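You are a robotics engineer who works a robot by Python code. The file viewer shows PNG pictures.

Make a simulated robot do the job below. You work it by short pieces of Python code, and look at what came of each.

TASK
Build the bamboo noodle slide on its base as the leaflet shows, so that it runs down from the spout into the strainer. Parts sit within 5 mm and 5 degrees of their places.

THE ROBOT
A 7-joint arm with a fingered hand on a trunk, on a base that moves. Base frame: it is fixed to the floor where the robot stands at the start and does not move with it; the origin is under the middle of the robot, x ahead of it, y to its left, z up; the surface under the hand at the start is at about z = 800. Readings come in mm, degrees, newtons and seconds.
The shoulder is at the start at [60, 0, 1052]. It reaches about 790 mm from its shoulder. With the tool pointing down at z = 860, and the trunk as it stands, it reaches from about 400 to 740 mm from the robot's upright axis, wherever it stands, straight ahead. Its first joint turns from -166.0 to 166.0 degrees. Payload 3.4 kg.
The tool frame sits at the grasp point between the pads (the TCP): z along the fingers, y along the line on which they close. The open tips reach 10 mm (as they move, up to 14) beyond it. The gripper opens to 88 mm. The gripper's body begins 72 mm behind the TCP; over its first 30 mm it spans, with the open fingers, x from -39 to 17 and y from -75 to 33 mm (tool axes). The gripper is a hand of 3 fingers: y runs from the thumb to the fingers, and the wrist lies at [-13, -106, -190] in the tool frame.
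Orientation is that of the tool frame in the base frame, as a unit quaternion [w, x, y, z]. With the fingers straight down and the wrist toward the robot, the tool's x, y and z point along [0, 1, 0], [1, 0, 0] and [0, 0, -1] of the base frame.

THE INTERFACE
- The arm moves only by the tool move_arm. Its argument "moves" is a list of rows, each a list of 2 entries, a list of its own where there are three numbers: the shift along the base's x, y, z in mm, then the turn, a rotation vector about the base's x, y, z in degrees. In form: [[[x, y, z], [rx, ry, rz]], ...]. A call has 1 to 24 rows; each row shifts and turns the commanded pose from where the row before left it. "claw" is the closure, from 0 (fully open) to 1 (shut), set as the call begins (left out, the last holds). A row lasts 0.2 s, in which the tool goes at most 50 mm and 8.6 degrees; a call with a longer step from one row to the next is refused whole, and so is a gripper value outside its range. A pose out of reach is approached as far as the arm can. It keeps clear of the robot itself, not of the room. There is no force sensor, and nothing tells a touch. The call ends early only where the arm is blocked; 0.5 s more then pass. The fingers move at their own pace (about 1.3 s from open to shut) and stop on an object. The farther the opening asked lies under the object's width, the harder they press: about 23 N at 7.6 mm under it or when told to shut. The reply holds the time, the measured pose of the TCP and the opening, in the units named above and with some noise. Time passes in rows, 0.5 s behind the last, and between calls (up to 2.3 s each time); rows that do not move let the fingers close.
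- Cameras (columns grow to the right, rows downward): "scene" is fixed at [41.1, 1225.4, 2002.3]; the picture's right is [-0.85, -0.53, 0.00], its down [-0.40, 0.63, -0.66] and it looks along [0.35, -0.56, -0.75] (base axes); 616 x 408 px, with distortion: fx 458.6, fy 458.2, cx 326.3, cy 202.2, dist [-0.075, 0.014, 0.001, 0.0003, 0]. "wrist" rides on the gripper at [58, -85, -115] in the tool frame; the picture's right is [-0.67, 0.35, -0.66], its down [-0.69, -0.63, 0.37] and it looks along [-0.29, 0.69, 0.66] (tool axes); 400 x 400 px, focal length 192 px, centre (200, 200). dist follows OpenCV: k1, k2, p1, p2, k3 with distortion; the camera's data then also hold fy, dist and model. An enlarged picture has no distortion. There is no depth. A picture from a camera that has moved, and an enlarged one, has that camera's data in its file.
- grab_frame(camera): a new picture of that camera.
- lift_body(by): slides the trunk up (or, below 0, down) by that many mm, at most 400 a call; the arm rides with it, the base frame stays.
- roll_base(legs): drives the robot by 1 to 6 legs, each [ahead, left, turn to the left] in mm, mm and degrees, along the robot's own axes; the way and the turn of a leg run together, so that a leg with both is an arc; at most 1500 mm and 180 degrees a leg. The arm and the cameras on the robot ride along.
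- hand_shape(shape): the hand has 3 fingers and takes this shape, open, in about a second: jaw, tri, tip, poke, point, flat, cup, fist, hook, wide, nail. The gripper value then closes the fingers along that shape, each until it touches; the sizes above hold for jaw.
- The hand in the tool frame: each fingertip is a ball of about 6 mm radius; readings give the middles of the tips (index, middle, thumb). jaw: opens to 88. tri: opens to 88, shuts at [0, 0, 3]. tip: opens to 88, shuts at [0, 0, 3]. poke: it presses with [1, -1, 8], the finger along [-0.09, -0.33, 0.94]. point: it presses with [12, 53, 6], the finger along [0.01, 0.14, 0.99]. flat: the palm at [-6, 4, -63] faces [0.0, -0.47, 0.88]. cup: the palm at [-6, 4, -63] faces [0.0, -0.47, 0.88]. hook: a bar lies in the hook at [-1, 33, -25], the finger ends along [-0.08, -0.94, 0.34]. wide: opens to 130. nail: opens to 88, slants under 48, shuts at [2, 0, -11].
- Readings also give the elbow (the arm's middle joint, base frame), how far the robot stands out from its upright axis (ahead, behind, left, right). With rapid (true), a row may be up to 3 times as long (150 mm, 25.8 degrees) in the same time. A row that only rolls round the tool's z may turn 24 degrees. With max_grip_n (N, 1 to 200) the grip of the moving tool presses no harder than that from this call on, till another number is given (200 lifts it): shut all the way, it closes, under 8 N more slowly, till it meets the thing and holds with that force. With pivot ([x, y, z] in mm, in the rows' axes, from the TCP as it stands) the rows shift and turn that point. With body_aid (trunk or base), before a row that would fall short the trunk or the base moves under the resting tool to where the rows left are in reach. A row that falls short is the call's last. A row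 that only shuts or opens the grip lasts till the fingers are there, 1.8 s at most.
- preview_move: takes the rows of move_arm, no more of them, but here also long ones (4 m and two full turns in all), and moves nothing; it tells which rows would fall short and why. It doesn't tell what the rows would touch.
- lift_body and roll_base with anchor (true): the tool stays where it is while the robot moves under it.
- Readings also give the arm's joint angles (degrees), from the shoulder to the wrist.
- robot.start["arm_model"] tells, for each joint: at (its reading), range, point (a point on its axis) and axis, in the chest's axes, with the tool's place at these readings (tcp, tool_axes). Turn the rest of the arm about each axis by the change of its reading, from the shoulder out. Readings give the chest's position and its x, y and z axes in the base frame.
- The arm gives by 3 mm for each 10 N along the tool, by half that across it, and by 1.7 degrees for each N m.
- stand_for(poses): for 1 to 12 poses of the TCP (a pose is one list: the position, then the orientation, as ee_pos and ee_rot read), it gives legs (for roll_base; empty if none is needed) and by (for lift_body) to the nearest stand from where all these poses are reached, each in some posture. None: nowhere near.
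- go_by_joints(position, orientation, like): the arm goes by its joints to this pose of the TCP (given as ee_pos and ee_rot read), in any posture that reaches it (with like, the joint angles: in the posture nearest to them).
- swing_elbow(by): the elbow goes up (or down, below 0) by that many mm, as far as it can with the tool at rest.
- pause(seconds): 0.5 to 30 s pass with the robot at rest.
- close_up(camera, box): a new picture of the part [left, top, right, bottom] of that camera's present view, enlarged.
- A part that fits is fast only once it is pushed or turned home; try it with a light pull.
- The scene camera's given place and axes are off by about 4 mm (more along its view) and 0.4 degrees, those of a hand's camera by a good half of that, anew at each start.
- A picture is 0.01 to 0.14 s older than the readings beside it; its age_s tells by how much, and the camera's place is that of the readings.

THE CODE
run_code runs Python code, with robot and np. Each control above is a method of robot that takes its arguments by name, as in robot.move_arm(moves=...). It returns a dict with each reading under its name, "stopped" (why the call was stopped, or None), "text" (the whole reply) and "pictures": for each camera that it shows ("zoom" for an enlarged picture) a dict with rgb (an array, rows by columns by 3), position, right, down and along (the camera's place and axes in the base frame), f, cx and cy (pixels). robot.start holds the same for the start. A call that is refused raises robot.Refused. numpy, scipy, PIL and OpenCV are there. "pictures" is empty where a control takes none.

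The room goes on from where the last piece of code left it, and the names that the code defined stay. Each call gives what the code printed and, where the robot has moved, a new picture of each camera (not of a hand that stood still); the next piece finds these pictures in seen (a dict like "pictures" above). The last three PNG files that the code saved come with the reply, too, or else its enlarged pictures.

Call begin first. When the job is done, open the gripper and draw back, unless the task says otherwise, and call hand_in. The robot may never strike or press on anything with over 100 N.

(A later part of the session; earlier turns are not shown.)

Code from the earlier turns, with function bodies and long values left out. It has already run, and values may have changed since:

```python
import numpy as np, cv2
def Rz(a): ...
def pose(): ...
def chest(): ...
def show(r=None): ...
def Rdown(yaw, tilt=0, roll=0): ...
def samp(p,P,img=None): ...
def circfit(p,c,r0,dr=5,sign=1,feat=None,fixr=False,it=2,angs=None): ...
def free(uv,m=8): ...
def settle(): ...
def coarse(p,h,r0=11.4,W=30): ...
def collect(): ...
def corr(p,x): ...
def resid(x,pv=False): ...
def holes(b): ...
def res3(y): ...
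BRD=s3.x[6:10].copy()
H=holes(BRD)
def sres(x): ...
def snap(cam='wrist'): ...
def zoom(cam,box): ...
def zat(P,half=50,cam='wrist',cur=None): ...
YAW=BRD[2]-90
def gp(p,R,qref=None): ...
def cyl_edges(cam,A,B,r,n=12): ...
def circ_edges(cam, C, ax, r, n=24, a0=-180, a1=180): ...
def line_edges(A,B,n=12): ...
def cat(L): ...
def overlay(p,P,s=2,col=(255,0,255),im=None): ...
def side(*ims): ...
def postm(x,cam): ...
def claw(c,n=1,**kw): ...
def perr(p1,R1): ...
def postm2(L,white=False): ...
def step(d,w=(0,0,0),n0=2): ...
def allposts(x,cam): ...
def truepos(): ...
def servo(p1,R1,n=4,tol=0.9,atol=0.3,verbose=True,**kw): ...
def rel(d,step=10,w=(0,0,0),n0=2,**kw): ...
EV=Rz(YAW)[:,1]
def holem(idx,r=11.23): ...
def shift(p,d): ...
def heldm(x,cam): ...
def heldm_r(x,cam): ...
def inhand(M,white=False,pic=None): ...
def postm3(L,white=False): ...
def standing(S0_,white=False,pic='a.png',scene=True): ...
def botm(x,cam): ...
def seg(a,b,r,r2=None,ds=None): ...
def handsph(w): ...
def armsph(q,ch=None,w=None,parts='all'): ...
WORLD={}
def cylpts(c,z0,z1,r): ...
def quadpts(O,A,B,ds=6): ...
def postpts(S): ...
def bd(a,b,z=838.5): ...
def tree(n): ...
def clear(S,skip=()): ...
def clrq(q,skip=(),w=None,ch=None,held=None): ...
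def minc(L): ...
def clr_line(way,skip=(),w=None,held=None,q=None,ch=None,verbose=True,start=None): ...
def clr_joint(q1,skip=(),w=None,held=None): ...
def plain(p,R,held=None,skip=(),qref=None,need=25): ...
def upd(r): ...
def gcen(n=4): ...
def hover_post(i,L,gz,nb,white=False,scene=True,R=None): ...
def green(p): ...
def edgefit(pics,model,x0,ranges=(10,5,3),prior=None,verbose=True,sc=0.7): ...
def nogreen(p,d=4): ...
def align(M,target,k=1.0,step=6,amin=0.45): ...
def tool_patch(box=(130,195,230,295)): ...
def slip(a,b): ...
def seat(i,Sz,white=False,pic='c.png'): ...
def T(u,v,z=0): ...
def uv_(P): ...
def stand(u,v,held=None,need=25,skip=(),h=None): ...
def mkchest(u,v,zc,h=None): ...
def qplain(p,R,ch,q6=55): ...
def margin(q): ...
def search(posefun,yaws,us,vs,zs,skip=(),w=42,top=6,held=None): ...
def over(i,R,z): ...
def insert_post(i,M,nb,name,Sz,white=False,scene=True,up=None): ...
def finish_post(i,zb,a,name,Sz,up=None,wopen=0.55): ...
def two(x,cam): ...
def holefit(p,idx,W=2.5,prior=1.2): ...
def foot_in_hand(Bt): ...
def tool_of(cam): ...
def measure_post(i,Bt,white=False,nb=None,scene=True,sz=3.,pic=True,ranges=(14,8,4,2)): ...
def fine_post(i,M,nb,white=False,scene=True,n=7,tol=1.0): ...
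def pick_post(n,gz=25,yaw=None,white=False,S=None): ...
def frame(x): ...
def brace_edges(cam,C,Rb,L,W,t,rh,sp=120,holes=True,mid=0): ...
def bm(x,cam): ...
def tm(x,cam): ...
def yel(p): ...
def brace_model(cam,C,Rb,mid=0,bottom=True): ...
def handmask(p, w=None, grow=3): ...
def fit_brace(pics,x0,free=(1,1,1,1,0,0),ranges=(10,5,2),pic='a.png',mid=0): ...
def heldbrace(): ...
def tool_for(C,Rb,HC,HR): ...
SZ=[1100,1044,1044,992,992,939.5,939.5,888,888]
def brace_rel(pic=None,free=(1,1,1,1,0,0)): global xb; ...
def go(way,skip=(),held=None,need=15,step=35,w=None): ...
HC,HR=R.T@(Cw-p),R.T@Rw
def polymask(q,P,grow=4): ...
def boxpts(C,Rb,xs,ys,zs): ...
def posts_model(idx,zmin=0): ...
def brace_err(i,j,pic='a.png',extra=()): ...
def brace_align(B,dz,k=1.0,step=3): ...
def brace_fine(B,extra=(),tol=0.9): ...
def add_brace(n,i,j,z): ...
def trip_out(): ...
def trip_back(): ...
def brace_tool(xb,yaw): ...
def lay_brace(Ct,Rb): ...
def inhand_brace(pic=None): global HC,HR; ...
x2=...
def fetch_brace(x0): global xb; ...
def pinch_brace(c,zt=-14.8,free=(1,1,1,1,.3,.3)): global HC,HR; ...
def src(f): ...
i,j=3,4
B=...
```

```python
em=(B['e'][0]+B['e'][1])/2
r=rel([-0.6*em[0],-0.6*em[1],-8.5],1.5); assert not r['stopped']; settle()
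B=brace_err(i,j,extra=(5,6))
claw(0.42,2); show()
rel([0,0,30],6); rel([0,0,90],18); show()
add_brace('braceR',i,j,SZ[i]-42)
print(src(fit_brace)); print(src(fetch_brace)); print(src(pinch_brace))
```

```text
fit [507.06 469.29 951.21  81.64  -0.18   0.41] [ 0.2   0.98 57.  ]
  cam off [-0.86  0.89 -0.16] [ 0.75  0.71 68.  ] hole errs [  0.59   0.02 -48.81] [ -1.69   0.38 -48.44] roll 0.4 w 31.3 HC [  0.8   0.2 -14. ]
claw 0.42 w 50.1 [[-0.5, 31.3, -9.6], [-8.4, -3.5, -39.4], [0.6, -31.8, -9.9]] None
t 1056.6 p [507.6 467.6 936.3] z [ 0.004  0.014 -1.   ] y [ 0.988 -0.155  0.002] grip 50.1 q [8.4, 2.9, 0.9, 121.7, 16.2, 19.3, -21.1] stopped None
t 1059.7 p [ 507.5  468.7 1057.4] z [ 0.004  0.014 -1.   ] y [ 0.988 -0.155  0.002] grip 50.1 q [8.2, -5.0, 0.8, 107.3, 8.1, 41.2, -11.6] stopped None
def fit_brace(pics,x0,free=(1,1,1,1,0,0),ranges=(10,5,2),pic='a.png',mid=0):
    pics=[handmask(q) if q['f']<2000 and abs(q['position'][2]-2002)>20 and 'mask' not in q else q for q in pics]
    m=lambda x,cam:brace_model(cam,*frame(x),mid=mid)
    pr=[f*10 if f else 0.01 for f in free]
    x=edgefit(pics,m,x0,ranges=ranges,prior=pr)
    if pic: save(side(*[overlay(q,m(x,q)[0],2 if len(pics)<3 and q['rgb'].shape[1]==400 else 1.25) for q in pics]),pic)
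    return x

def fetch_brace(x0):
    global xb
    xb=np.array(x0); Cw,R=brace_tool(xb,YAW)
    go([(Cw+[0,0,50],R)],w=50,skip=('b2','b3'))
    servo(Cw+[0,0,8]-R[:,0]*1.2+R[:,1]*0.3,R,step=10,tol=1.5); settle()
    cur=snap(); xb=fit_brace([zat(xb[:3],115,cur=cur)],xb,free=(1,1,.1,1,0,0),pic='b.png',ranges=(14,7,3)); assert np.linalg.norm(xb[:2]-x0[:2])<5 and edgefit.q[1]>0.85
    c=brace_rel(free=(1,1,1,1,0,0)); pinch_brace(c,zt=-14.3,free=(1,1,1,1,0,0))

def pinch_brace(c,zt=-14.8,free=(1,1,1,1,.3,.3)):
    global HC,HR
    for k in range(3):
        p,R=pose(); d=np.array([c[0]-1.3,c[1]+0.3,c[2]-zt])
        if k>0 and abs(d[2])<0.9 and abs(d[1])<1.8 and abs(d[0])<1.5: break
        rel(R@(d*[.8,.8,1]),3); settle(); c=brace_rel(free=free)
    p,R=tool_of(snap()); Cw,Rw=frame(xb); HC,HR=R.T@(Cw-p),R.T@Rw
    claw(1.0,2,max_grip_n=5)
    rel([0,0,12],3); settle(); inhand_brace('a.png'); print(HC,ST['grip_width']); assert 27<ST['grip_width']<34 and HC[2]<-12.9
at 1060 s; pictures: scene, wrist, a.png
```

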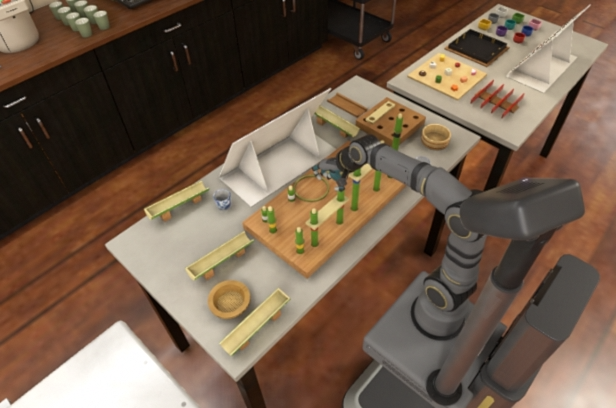

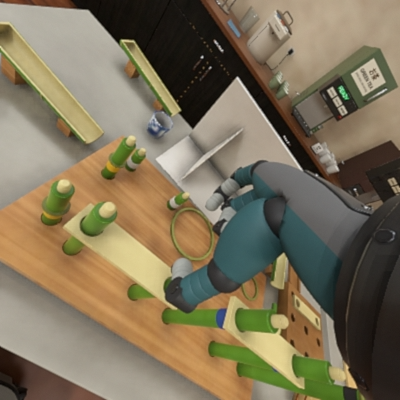

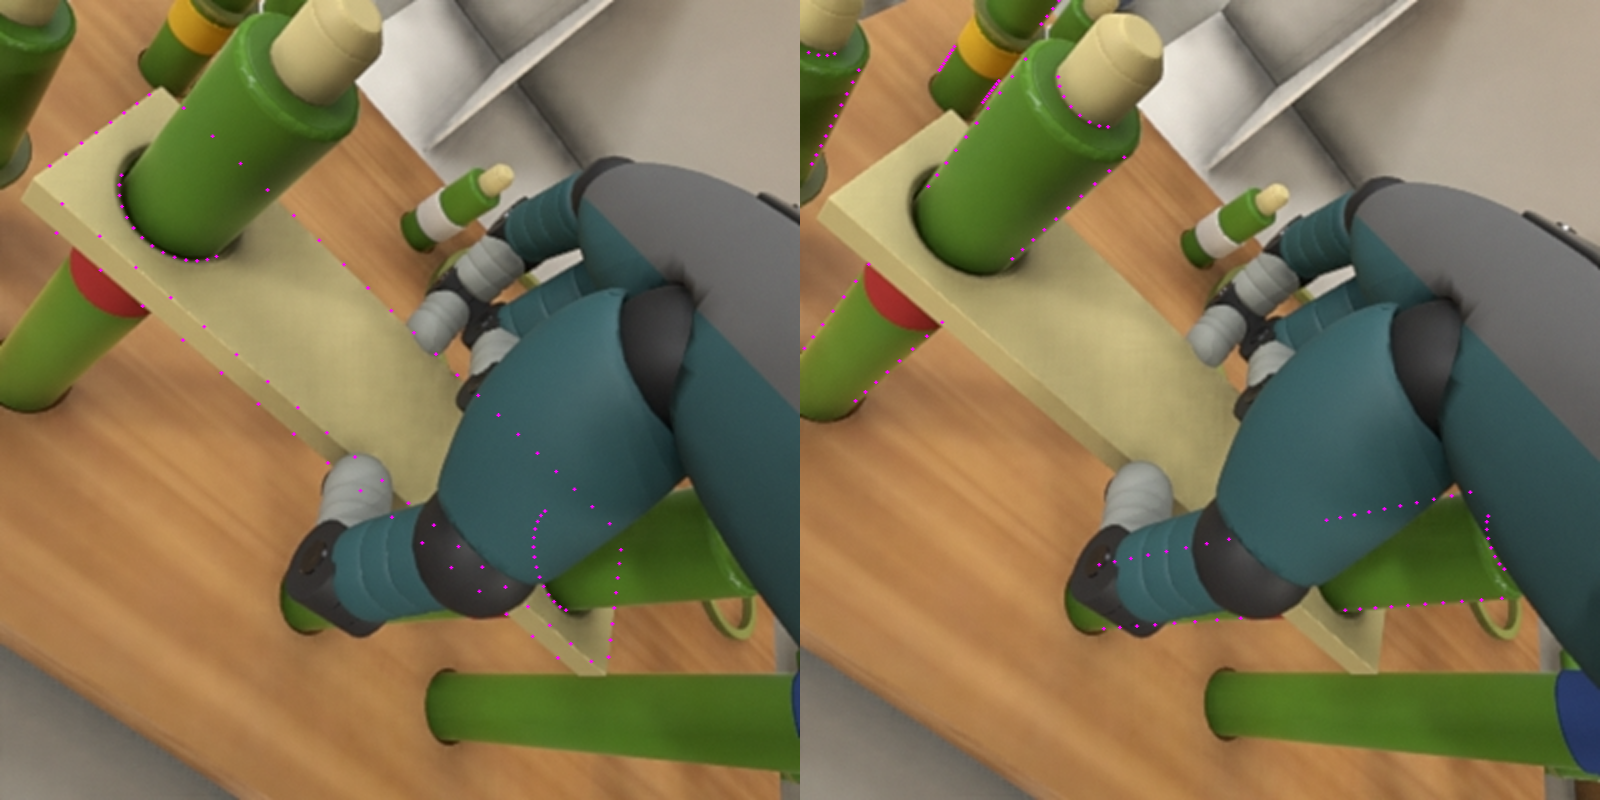

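```python
go([(T(50,330,1170),Rdown(YAW))],w=50,step=25)
cur=snap()
C=np.r_[(H[3,:2]+H[4,:2])/2,950]
zs=zat(C,110,cam='scene'); zw=zat(C,110,cur=cur)
x=fit_brace([zs,zw],np.r_[C,BRD[2],0,0],free=(1,1,1,1,1,1),ranges=(6,3,2)); print(x.round(2))
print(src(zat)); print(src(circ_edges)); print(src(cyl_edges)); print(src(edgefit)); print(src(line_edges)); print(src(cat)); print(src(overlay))
```

```text
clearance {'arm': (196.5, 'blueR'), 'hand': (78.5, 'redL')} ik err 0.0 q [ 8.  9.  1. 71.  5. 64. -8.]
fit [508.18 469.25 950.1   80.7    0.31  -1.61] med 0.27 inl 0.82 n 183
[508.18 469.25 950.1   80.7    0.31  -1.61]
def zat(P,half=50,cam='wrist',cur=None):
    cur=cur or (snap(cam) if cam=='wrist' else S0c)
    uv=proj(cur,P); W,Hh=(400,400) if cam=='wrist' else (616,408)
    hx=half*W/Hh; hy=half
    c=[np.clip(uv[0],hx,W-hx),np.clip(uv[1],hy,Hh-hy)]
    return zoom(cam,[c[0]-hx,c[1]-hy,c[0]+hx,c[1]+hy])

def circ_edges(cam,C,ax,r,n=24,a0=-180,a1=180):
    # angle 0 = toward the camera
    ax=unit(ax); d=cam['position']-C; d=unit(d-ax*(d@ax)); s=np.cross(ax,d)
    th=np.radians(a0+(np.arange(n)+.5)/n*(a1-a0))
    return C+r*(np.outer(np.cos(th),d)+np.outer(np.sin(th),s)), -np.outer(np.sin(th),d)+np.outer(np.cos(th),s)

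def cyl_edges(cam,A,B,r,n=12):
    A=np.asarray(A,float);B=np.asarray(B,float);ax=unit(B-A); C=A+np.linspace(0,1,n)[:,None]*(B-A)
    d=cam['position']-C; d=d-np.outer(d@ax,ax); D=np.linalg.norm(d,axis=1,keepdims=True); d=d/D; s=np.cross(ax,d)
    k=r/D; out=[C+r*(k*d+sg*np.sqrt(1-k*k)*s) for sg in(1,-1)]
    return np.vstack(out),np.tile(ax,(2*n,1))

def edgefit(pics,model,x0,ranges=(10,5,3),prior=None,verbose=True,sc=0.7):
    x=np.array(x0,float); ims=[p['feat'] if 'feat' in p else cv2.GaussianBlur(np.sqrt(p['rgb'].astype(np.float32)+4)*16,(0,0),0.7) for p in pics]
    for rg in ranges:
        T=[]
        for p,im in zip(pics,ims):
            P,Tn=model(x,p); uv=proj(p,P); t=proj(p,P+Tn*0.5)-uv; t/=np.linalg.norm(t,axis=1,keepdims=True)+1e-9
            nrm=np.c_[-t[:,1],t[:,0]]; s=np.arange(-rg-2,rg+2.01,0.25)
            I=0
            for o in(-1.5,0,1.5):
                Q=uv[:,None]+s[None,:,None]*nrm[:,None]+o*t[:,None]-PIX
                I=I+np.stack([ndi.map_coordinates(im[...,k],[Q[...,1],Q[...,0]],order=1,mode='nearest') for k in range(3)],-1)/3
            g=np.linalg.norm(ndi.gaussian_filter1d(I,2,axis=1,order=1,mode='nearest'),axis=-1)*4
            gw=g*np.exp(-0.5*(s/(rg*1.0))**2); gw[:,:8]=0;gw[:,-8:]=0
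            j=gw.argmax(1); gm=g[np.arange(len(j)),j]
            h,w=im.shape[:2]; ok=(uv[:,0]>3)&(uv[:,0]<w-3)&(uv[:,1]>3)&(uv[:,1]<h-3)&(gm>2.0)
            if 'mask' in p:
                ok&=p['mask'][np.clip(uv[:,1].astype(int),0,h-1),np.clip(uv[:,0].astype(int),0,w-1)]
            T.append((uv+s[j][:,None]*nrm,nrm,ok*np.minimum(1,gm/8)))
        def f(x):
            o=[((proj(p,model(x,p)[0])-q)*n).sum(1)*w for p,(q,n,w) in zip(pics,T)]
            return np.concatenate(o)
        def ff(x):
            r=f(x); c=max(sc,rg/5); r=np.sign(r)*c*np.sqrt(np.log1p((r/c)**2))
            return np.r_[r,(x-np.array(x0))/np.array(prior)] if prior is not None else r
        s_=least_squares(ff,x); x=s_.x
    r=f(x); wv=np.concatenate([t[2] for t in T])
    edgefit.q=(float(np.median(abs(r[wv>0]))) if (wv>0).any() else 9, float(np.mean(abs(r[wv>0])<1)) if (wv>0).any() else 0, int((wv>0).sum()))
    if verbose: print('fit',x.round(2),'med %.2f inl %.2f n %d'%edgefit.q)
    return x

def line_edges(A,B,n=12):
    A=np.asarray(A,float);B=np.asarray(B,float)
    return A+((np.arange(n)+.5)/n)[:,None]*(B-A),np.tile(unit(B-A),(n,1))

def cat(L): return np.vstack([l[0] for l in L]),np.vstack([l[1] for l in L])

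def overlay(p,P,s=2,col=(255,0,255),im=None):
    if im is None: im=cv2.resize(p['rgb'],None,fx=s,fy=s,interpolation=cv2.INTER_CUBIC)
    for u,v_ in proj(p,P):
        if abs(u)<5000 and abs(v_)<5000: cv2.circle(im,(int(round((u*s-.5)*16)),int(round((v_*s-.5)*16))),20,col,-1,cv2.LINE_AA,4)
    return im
at 1061 s; pictures: scene, wrist, a.png
```

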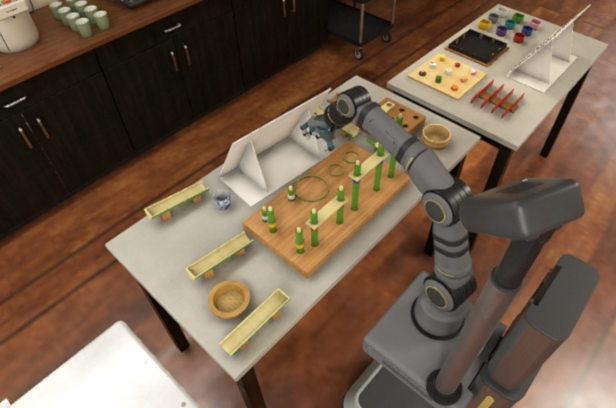

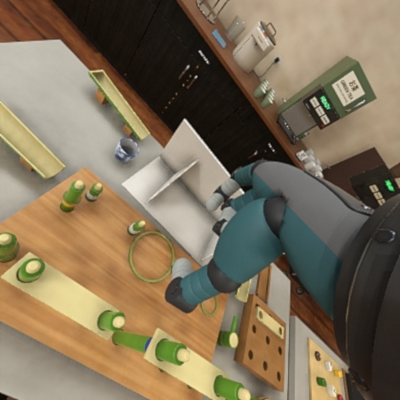

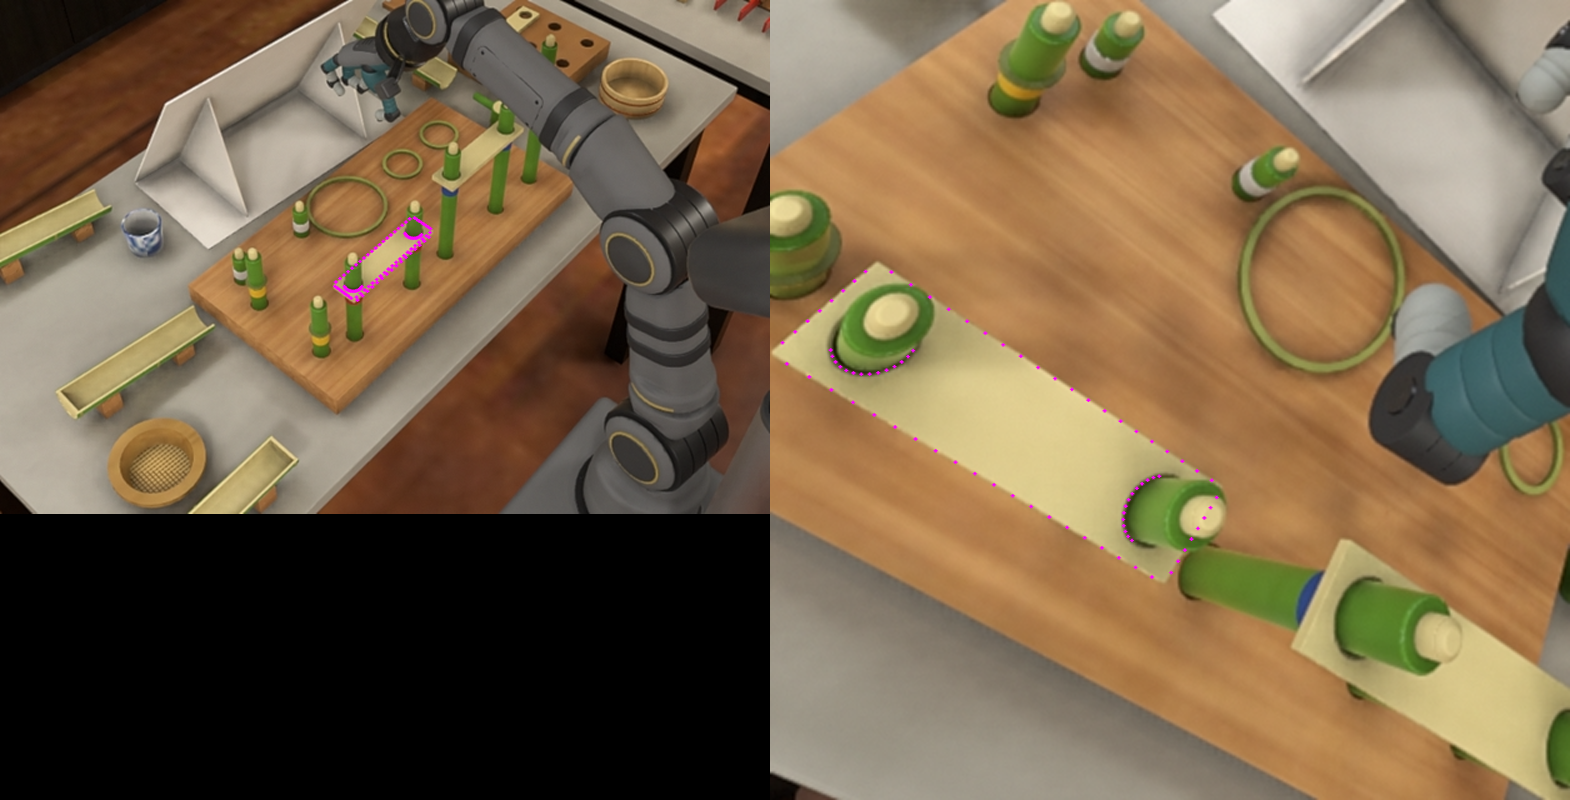

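```python
go([(T(70,325,1180),Rdown(YAW))],w=50,step=25)
stand(-490,-164); 
print(x2, uv_(x2[:3]))
stand(-400,-164)
claw(0.46,1); show()
Cw,R=brace_tool(np.array(x2),YAW)
print(clr_line([(T(200,-265,1100),R),(Cw+[0,0,50],R)],('b2',),w=50))
```

```text
clearance {'arm': (272.4, 'blueR'), 'hand': (156.4, 'blueR')} ik err 0.0 q [ 8. 15.  1. 61.  5. 68. -8.]
roll {'arm': (205.1, 'black'), 'hand': (61.4, 'black')}
base [-59.9  50.2  -9.1] None
[ 653.481 -169.09   846.095   81.86    -0.       0.   ] [ 247.926 -264.777]
roll {'arm': (243.5, 'table'), 'hand': (211.1, 'black')}
base [27.6 31.2 -9.2] None
claw 0.46 w 42.7 [[0.4, 27.3, -10.2], [-7.4, -3.7, -41.5], [0.1, -28.1, -11.0]] None
t 1067.5 p [ 574.7  -97.8 1180.4] z [ 0.004 -0.007 -1.   ] y [ 0.984 -0.176  0.005] grip 42.7 q [8.1, 15.2, 0.4, 60.3, 4.2, 67.4, -7.5] stopped None
clearance {'arm': (190.8, 'black'), 'hand': (48.6, 'rack')} ik err 0.0 q [ 15.  41.   4.  74.  13.  29. -24.]
({'arm': (190.8, 'black'), 'hand': (48.6, 'rack')}, array([ 15.424,  41.392,   3.581,  74.364,  13.426,  28.938, -24.434]), np.float64(0.0007268857231860754))
at 1068 s; pictures: scene, wrist
```

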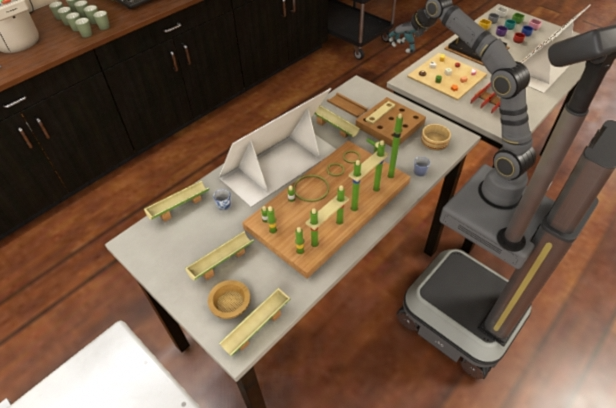

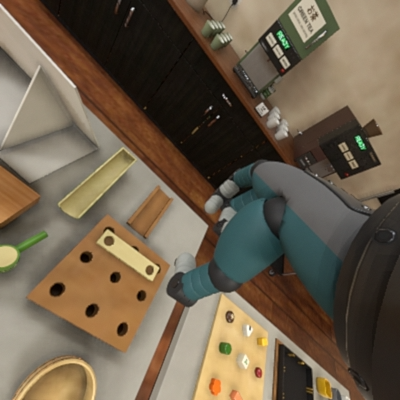

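```python
go([(T(200,-265,1100),Rdown(YAW))],w=50,step=30)
fetch_brace(np.array(x2)); show()
```

```text
clearance {'arm': (234.7, 'black'), 'hand': (216.6, 'black')} ik err 0.0 q [ 14.  24.   0.  64.  10.  57. -17.]
clearance {'arm': (191.0, 'black'), 'hand': (48.6, 'rack')} ik err 0.0 q [ 15.  41.   4.  74.  13.  29. -24.]
servo err [ 0.21 -1.02 -0.7 ] [ 0.06 -0.25 -0.11]
fit [ 651.16 -167.86  847.6    81.77   -0.     -0.  ] med 0.21 inl 0.98 n 65
fit [ 651.03 -167.85  847.86   81.8    -0.     -0.  ] med 0.20 inl 1.00 n 65
  in tool [ 1.16 -1.41  8.78] yaw 0.1 pitch 0.0 read z 854.8 w 47.4 [[-0.2, 29.8, -10.2], [0.0, -30.2, -11.0]]
fit [ 651.89 -167.81  846.27   81.95   -0.     -0.  ] med 0.16 inl 1.00 n 61
  in tool [  0.22   0.07 -14.37] yaw 0.1 pitch -0.1 read z 832.3 w 47.1 [[-0.2, 29.8, -10.2], [0.0, -30.2, -11.0]]
claw 1.0 w 31.1 [[1.0, 21.1, -10.4], [-8.0, -2.9, -44.8], [1.4, -22.9, -11.0]] None
fit [ 650.8  -167.94  856.08   82.46    0.51    0.  ] [ 0.2   0.98 61.  ]
[  0.714  -0.092 -14.309] 30.7
t 1079.0 p [ 651.9 -167.5  843. ] z [-0.004 -0.001 -1.   ] y [ 0.99  -0.14  -0.004] grip 30.7 q [16.8, 46.8, 5.4, 75.8, 13.9, 22.6, -27.0] stopped None
at 1079 s; pictures: scene, wrist, b.png, a.png
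```

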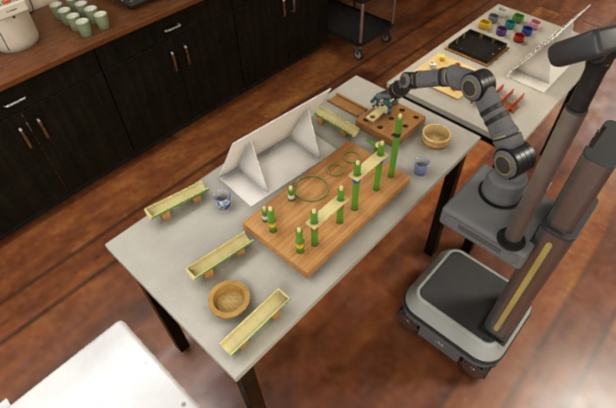

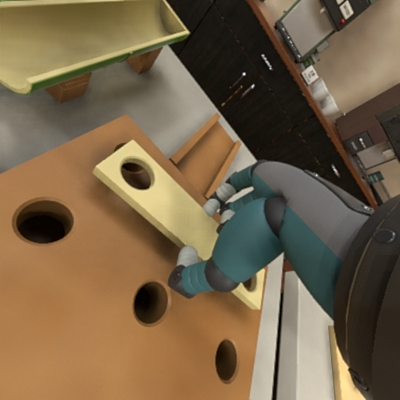

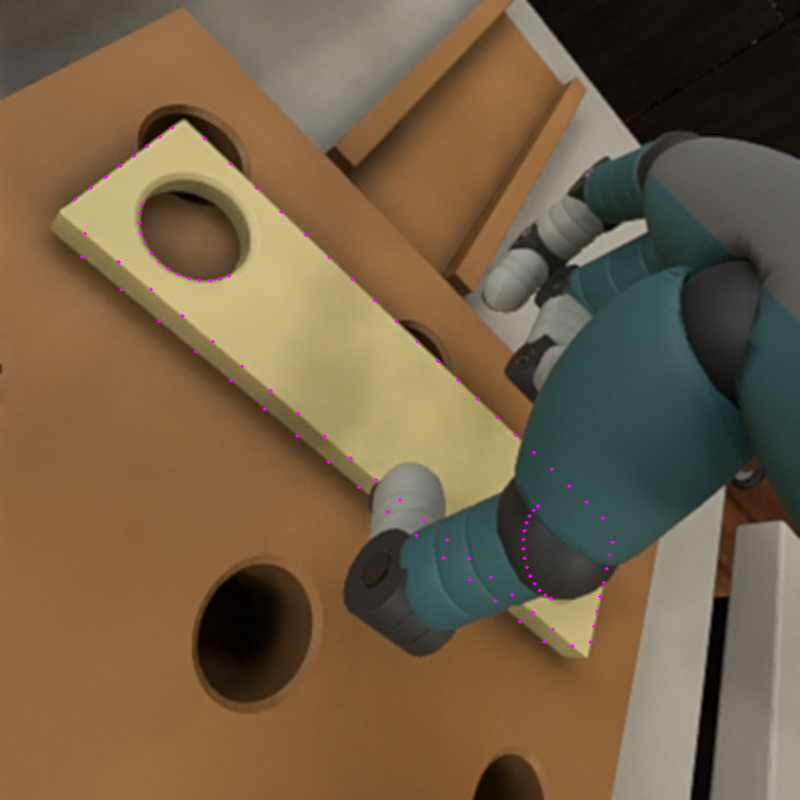

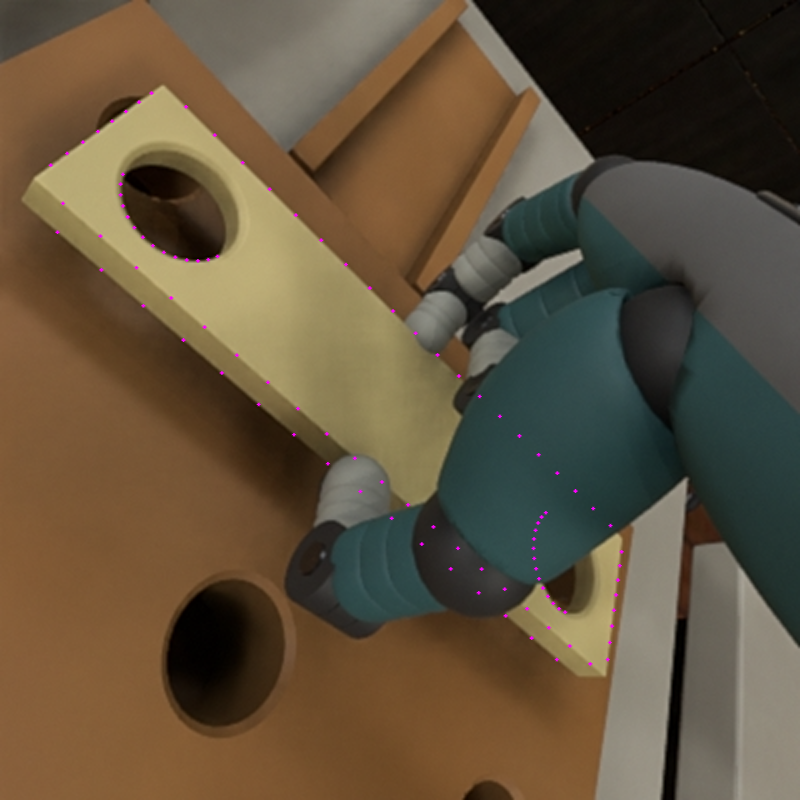

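```python
WORLD.pop('b2',None)
held=heldbrace()
rel([0,0,40],8)
R0=Rdown(YAW)
go([(T(220,-265,1000),R0),(T(170,-200,1180),R0)],held=held,need=10,step=16,w=50); show()
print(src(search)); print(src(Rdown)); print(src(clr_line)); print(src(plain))
```

```text
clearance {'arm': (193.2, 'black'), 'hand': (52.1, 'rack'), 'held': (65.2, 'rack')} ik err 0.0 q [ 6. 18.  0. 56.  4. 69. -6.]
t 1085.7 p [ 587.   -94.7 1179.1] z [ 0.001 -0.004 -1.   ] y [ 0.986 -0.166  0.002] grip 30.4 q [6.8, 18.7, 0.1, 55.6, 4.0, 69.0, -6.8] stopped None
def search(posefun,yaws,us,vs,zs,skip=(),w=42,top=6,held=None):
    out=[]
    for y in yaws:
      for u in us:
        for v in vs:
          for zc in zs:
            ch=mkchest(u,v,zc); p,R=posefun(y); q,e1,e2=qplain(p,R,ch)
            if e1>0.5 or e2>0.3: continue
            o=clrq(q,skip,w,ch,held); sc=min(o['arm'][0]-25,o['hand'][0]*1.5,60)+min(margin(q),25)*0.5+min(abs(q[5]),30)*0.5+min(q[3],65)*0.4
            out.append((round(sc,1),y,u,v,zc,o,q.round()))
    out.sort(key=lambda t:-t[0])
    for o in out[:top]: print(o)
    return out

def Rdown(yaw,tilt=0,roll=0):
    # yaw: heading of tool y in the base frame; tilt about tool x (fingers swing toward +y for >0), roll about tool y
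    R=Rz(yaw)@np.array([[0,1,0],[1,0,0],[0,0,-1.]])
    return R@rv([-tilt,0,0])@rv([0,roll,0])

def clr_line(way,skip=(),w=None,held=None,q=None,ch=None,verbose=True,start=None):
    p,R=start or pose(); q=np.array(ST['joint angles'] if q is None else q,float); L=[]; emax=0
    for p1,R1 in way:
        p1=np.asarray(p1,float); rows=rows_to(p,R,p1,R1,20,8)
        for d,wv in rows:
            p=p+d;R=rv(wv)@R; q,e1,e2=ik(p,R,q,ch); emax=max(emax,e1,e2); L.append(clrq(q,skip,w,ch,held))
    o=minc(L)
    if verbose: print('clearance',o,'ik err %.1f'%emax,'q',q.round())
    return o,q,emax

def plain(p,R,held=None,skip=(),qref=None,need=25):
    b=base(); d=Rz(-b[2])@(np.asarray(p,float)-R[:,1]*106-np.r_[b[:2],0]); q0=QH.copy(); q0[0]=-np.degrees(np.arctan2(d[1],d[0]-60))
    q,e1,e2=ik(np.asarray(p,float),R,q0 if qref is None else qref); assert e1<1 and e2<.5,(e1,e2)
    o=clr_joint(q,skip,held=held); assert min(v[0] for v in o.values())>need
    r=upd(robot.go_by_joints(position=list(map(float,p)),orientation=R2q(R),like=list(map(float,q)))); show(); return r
at 1086 s; pictures: scene, wrist
```

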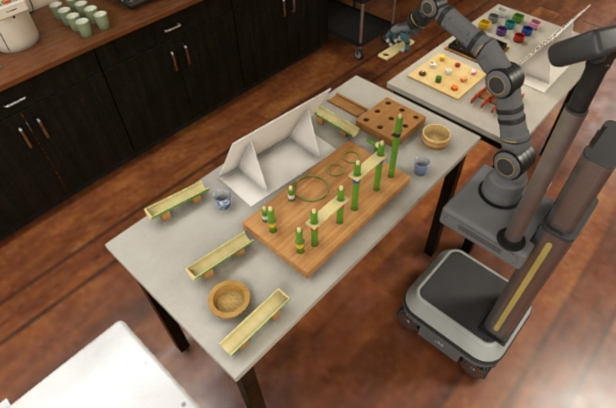

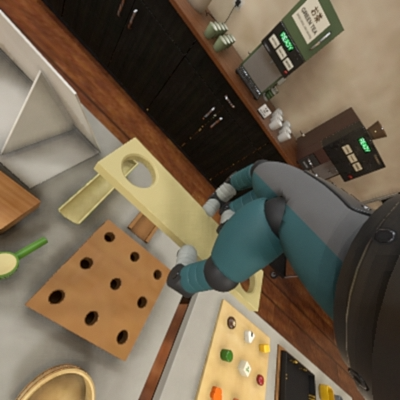

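```python
print(chest()[0])
o=search(lambda y:(T(75,450,884),Rdown(y)),[YAW-90],[-480,-440,-400],[450,520,580,640,680],[1017,1070,1120],w=42,top=8,held=held)
o=search(lambda y:(T(75,450,884),Rdown(y)),[YAW+90],[-480,-440,-400],[200,300,380,450],[1017,1070,1120],w=42,top=3,held=held)
```

```text
[  31.7   31.7 1016.9]
(98.8, np.float64(-99.46837887184434), -480, 450, 1017, {'arm': (115.6, 'yelF'), 'hand': (30.2, 'yelF'), 'held': (-5.2, 'yelM')}, array([-35.,  48., -35.,  75., -12.,  70., 103.]))
(98.8, np.float64(-99.46837887184434), -480, 450, 1070, {'arm': (115.6, 'yelF'), 'hand': (30.2, 'yelF'), 'held': (-5.2, 'yelM')}, array([-36.,  54., -37.,  76.,  -8.,  64., 104.]))
(98.8, np.float64(-99.46837887184434), -480, 450, 1120, {'arm': (115.6, 'yelF'), 'hand': (30.2, 'yelF'), 'held': (-5.2, 'yelM')}, array([-36.,  61., -38.,  75.,  -4.,  59., 106.]))
(98.8, np.float64(-99.46837887184434), -480, 520, 1017, {'arm': (115.6, 'yelF'), 'hand': (30.2, 'yelF'), 'held': (-5.2, 'yelM')}, array([-28.,  45., -36.,  79., -14.,  63.,  98.]))
(98.8, np.float64(-99.46837887184434), -480, 520, 1070, {'arm': (115.6, 'yelF'), 'hand': (30.2, 'yelF'), 'held': (-5.2, 'yelM')}, array([-30.,  53., -38.,  80.,  -9.,  57.,  98.]))
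(98.8, np.float64(-99.46837887184434), -480, 520, 1120, {'arm': (115.6, 'yelF'), 'hand': (30.2, 'yelF'), 'held': (-5.2, 'yelM')}, array([-30.,  60., -39.,  79.,  -4.,  53.,  99.]))
(98.8, np.float64(-99.46837887184434), -480, 580, 1017, {'arm': (115.6, 'yelF'), 'hand': (30.2, 'yelF'), 'held': (-5.2, 'yelM')}, array([-21.,  45., -36.,  79., -15.,  59.,  92.]))
(98.8, np.float64(-99.46837887184434), -480, 580, 1070, {'arm': (115.6, 'yelF'), 'hand': (30.2, 'yelF'), 'held': (-5.2, 'yelM')}, array([-23.,  52., -38.,  80.,  -9.,  53.,  93.]))
(76.8, np.float64(80.53162112815566), -480, 300, 1017, {'arm': (55.4, 'redL'), 'hand': (15.5, 'redR'), 'held': (-4.9, 'yelM')}, array([ 14.,  51.,  33.,  68.,  13.,  62., -89.]))
(76.8, np.float64(80.53162112815566), -480, 300, 1070, {'arm': (60.9, 'redL'), 'hand': (15.5, 'redR'), 'held': (-4.9, 'yelM')}, array([ 16.,  57.,  35.,  70.,  10.,  56., -91.]))
(76.8, np.float64(80.53162112815566), -480, 300, 1120, {'arm': (63.0, 'redL'), 'hand': (15.5, 'redR'), 'held': (-4.9, 'yelM')}, array([ 16.,  64.,  36.,  69.,   6.,  52., -92.]))
at 1086 s; pictures: none, as the robot has not moved
```

```python
stand(-470,-164,held); stand(-470,560,held); show(); print(uv_(pose()[0]))
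i,j=5,6
cur,Za,Cw,Rw=inhand_brace('a.png')
Rb=Rz(YAW)
if (Rb@HR.T)[:,1]@EV>0: Rb=Rz(YAW+180)
Cb=np.r_[(H[i,:2]+H[j,:2])/2,SZ[i]+17+8+14]
pt,Rt=tool_for(Cb,Rb,HC,HR); print(pt,Rt.round(3))
held=heldbrace()
clr_line([(pt+[0,0,130],Rt),(pt,Rt),(pt-[0,0,80],Rt)],held=held)
go([(pt+[0,0,130],Rt)],held=held,need=8,step=16); show()
```

```text
roll {'arm': (241.6, 'black'), 'hand': (205.4, 'black'), 'held': (157.3, 'black')}
base [-33.2  49.7  -9.4] None
roll {'arm': (194.0, 'black'), 'hand': (87.3, 'black'), 'held': (102.8, 'black')}
base [ 82.7 753.   -9.7] None
t 1091.0 p [ 634.6  623.5 1179.4] z [ 0.007  0.001 -1.   ] y [ 0.985 -0.17   0.007] grip 30.5 q [7.1, 18.1, 0.2, 56.7, 4.4, 68.1, -6.9] stopped None
[ 98.918 513.909]
fit [ 633.31  623.67 1194.56   78.63   -0.61   -2.16] [ 0.22  0.88 65.  ]
[599.348 564.733 963.86 ] [[ 0.991 -0.136 -0.005]
 [-0.136 -0.99   0.033]
 [-0.009 -0.032 -0.999]]
clearance {'arm': (113.5, 'yelF'), 'hand': (29.6, 'yelF'), 'held': (-4.8, 'yelM')} ik err 0.0 q [-12.  38. -17.  84. -28.  61. 101.]
clearance {'arm': (261.8, 'redR'), 'hand': (98.0, 'redR'), 'held': (94.7, 'redR')} ik err 0.0 q [-10.  31. -17.  54. -26.  92.  82.]
t 1096.1 p [ 600.4  564.5 1093.7] z [-0.004  0.036 -0.999] y [-0.136 -0.99  -0.036] grip 30.4 q [-9.5, 32.2, -17.8, 52.6, -25.4, 91.9, 80.9] stopped None
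at 1096 s; pictures: scene, wrist, a.png
```

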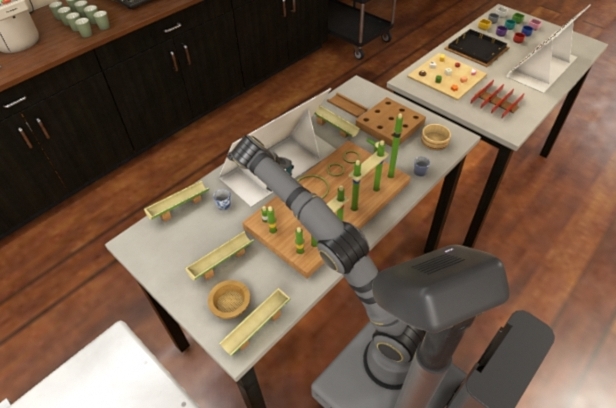

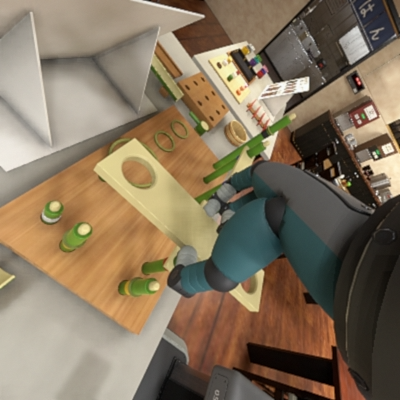

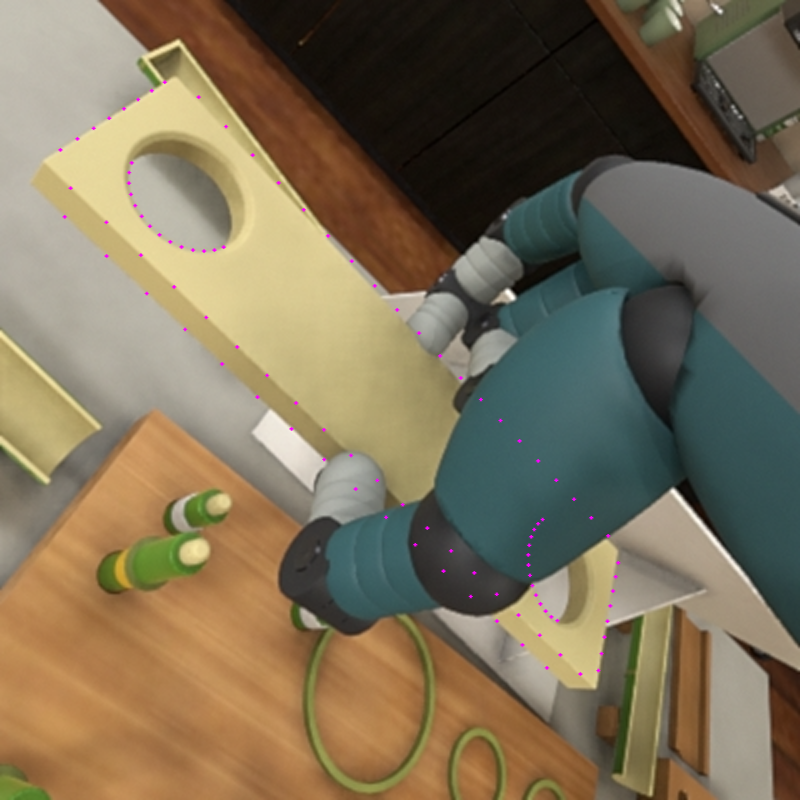

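```python
cur,Za,Cw,Rw=inhand_brace('b.png')
pt,Rt=tool_for(Cb,Rb,HC,HR); print(pt,Rt.round(3))
held=heldbrace()
go([(pt+[0,0,60],Rt),(pt,Rt)],held=held,need=8,step=15); settle(); show()
B=brace_err(i,j,extra=(7,4))
```

```text
fit [ 602.26  563.86 1109.08   -8.52    0.34    0.9 ] [ 0.17  0.98 63.  ]
[599.647 564.447 964.093] [[ 0.988 -0.154  0.001]
 [-0.154 -0.988  0.018]
 [-0.002 -0.018 -1.   ]]
clearance {'arm': (170.8, 'redR'), 'hand': (42.4, 'yelF'), 'held': (11.5, 'yelM')} ik err 0.0 q [-13.  32. -18.  78. -28.  72.  96.]
t 1099.2 p [599.5 563.3 965.6] z [-0.002  0.024 -1.   ] y [-0.156 -0.988 -0.024] grip 30.7 q [-12.8, 32.5, -18.5, 76.6, -27.2, 72.3, 95.0] stopped None
fit [599.71 565.04 979.92  -6.86  -0.28   0.84] [ 0.22  0.95 60.  ]
  cam off [0.36 0.49 0.01] [ 0.27  0.96 75.  ] hole errs [-1.49 -2.44 32.12] [-0.71  2.97 32.7 ] roll 0.8 w 30.7 HC [ -0.2  -0.7 -14.8]
at 1099 s; pictures: scene, wrist, b.png, a.png
```

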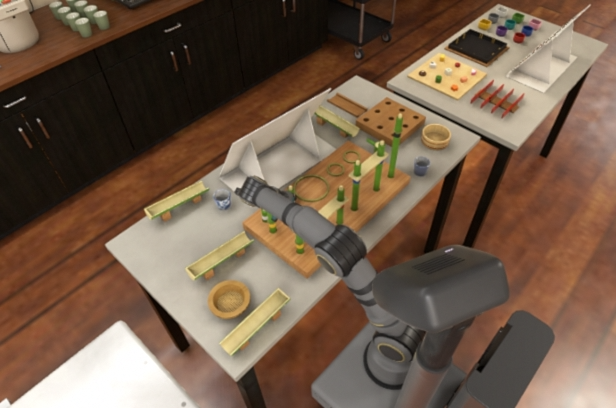

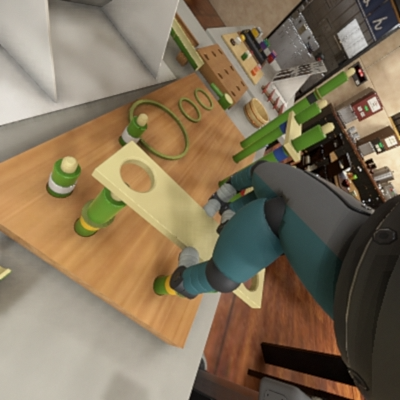

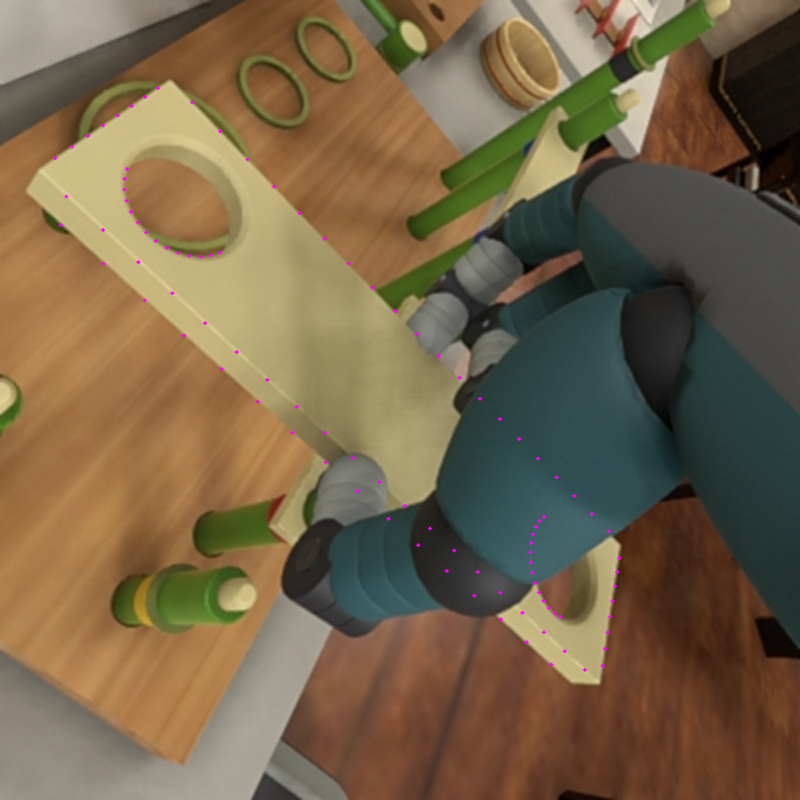

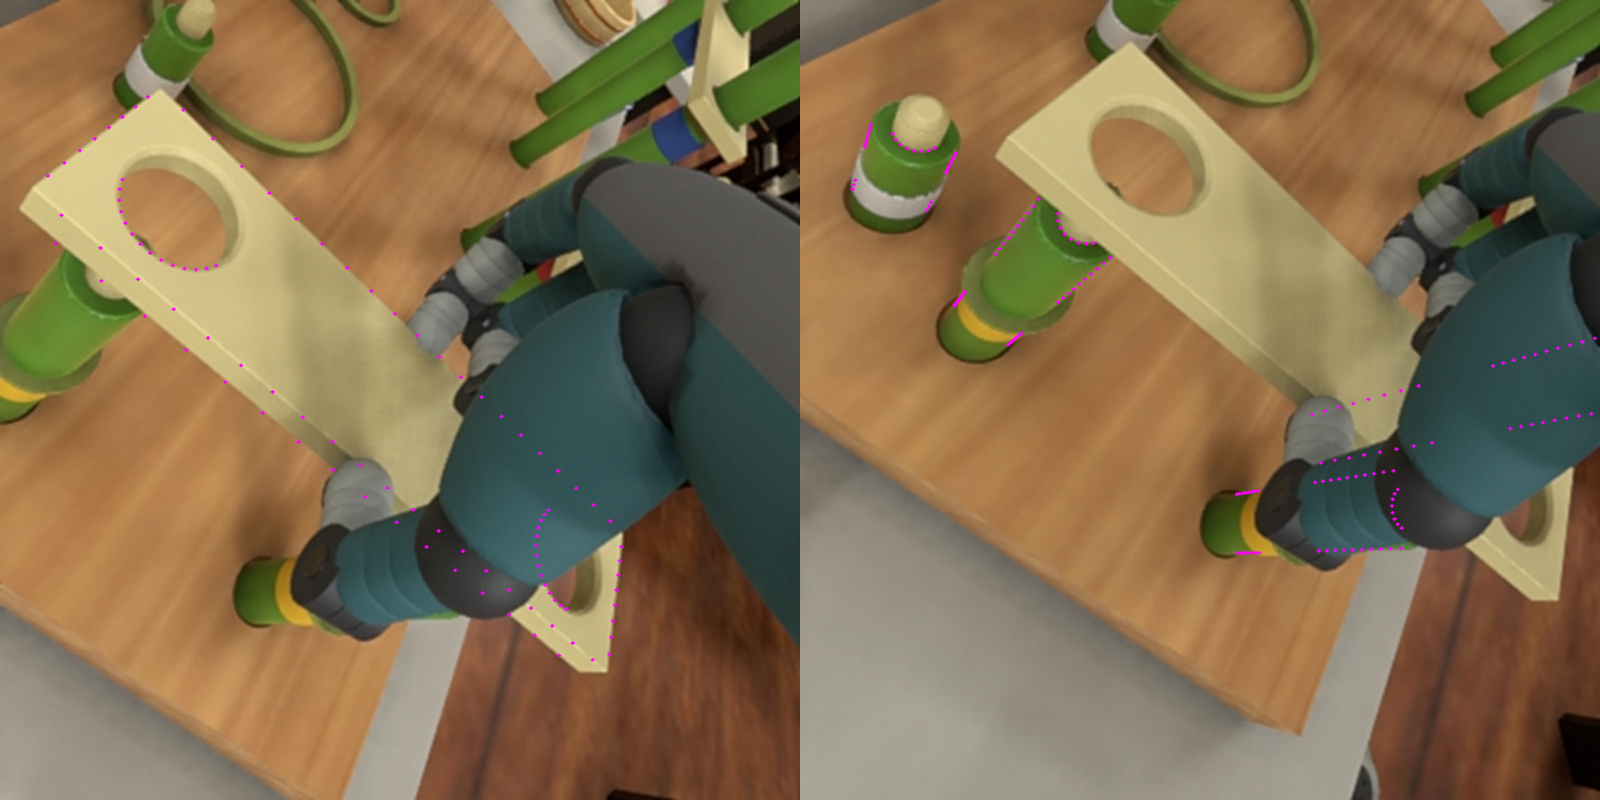

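```python
brace_align(B,22)
B=brace_err(i,j,extra=(7,))
if max(np.linalg.norm(e[:2]) for e in B['e'])>2.5:
    brace_align(B,21,0.8); B=brace_err(i,j,extra=(7,))
assert max(np.linalg.norm(e[:2]) for e in B['e'])<3
B=brace_fine(B,(7,))
```

```text
fit [603.09 563.14 968.69  -9.85  -0.38  -0.25] [ 0.22  0.97 62.  ]
  cam off [ 1.67 -0.96  0.07] [ 0.26  0.9  68.  ] hole errs [ 1.04  0.05 20.71] [ 0.9  -0.74 21.51] roll -0.3 w 30.3 HC [  0.2  -0.7 -14.8]
fit [600.93 563.27 951.26 -10.25   0.01  -0.36] [ 0.22  0.95 61.  ]
  cam off [0.41 0.31 0.03] [ 0.3   0.85 59.  ] hole errs [ 0.15 -0.68  3.74] [-0.13 -2.3   3.71] roll -0.4 w 30.3 HC [  0.4  -0.3 -14.4]
fit [600.6  563.32 952.88  -9.73  -0.08  -0.35] [ 0.22  0.95 61.  ]
  cam off [ 0.56 -0.65  0.07] [ 0.27  0.83 59.  ] hole errs [-0.4  -0.21  5.23] [-0.49 -0.75  5.39] roll -0.3 w 30.3 HC [  0.4  -0.3 -14.4]
at 1105 s; pictures: scene, wrist, a.png
```

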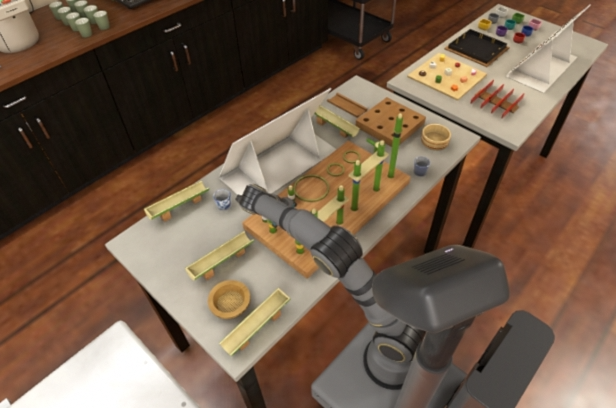

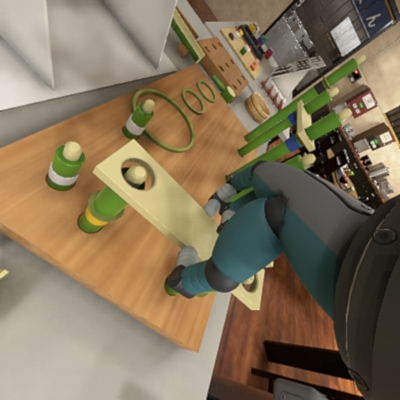

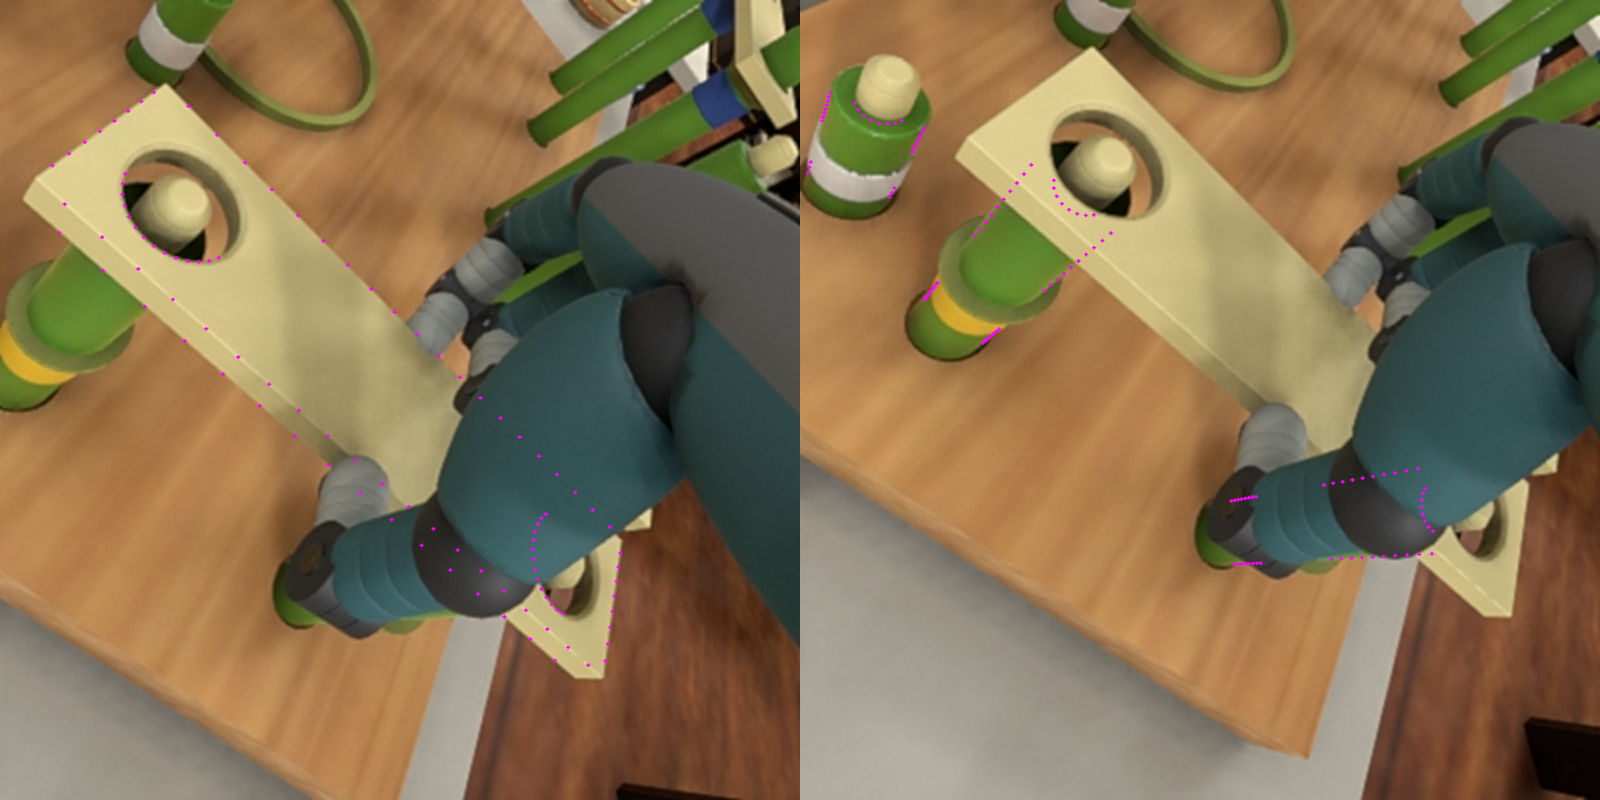

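```python
em=(B['e'][0]+B['e'][1])/2
rel([-0.6*em[0],-0.6*em[1],-12],1.5); settle()
B=brace_err(i,j,extra=(7,))
```

```text
fit [600.96 564.6  940.57 -11.11   0.02  -0.58] [ 0.2   0.97 63.  ]
  cam off [ 0.84 -0.23  0.07] [ 0.49  0.89 47.  ] hole errs [-0.08  2.05 -6.98] [-0.7  -1.33 -7.03] roll -0.6 w 30.3 HC [  0.9  -0.1 -14. ]
at 1107 s; pictures: scene, wrist, a.png
```

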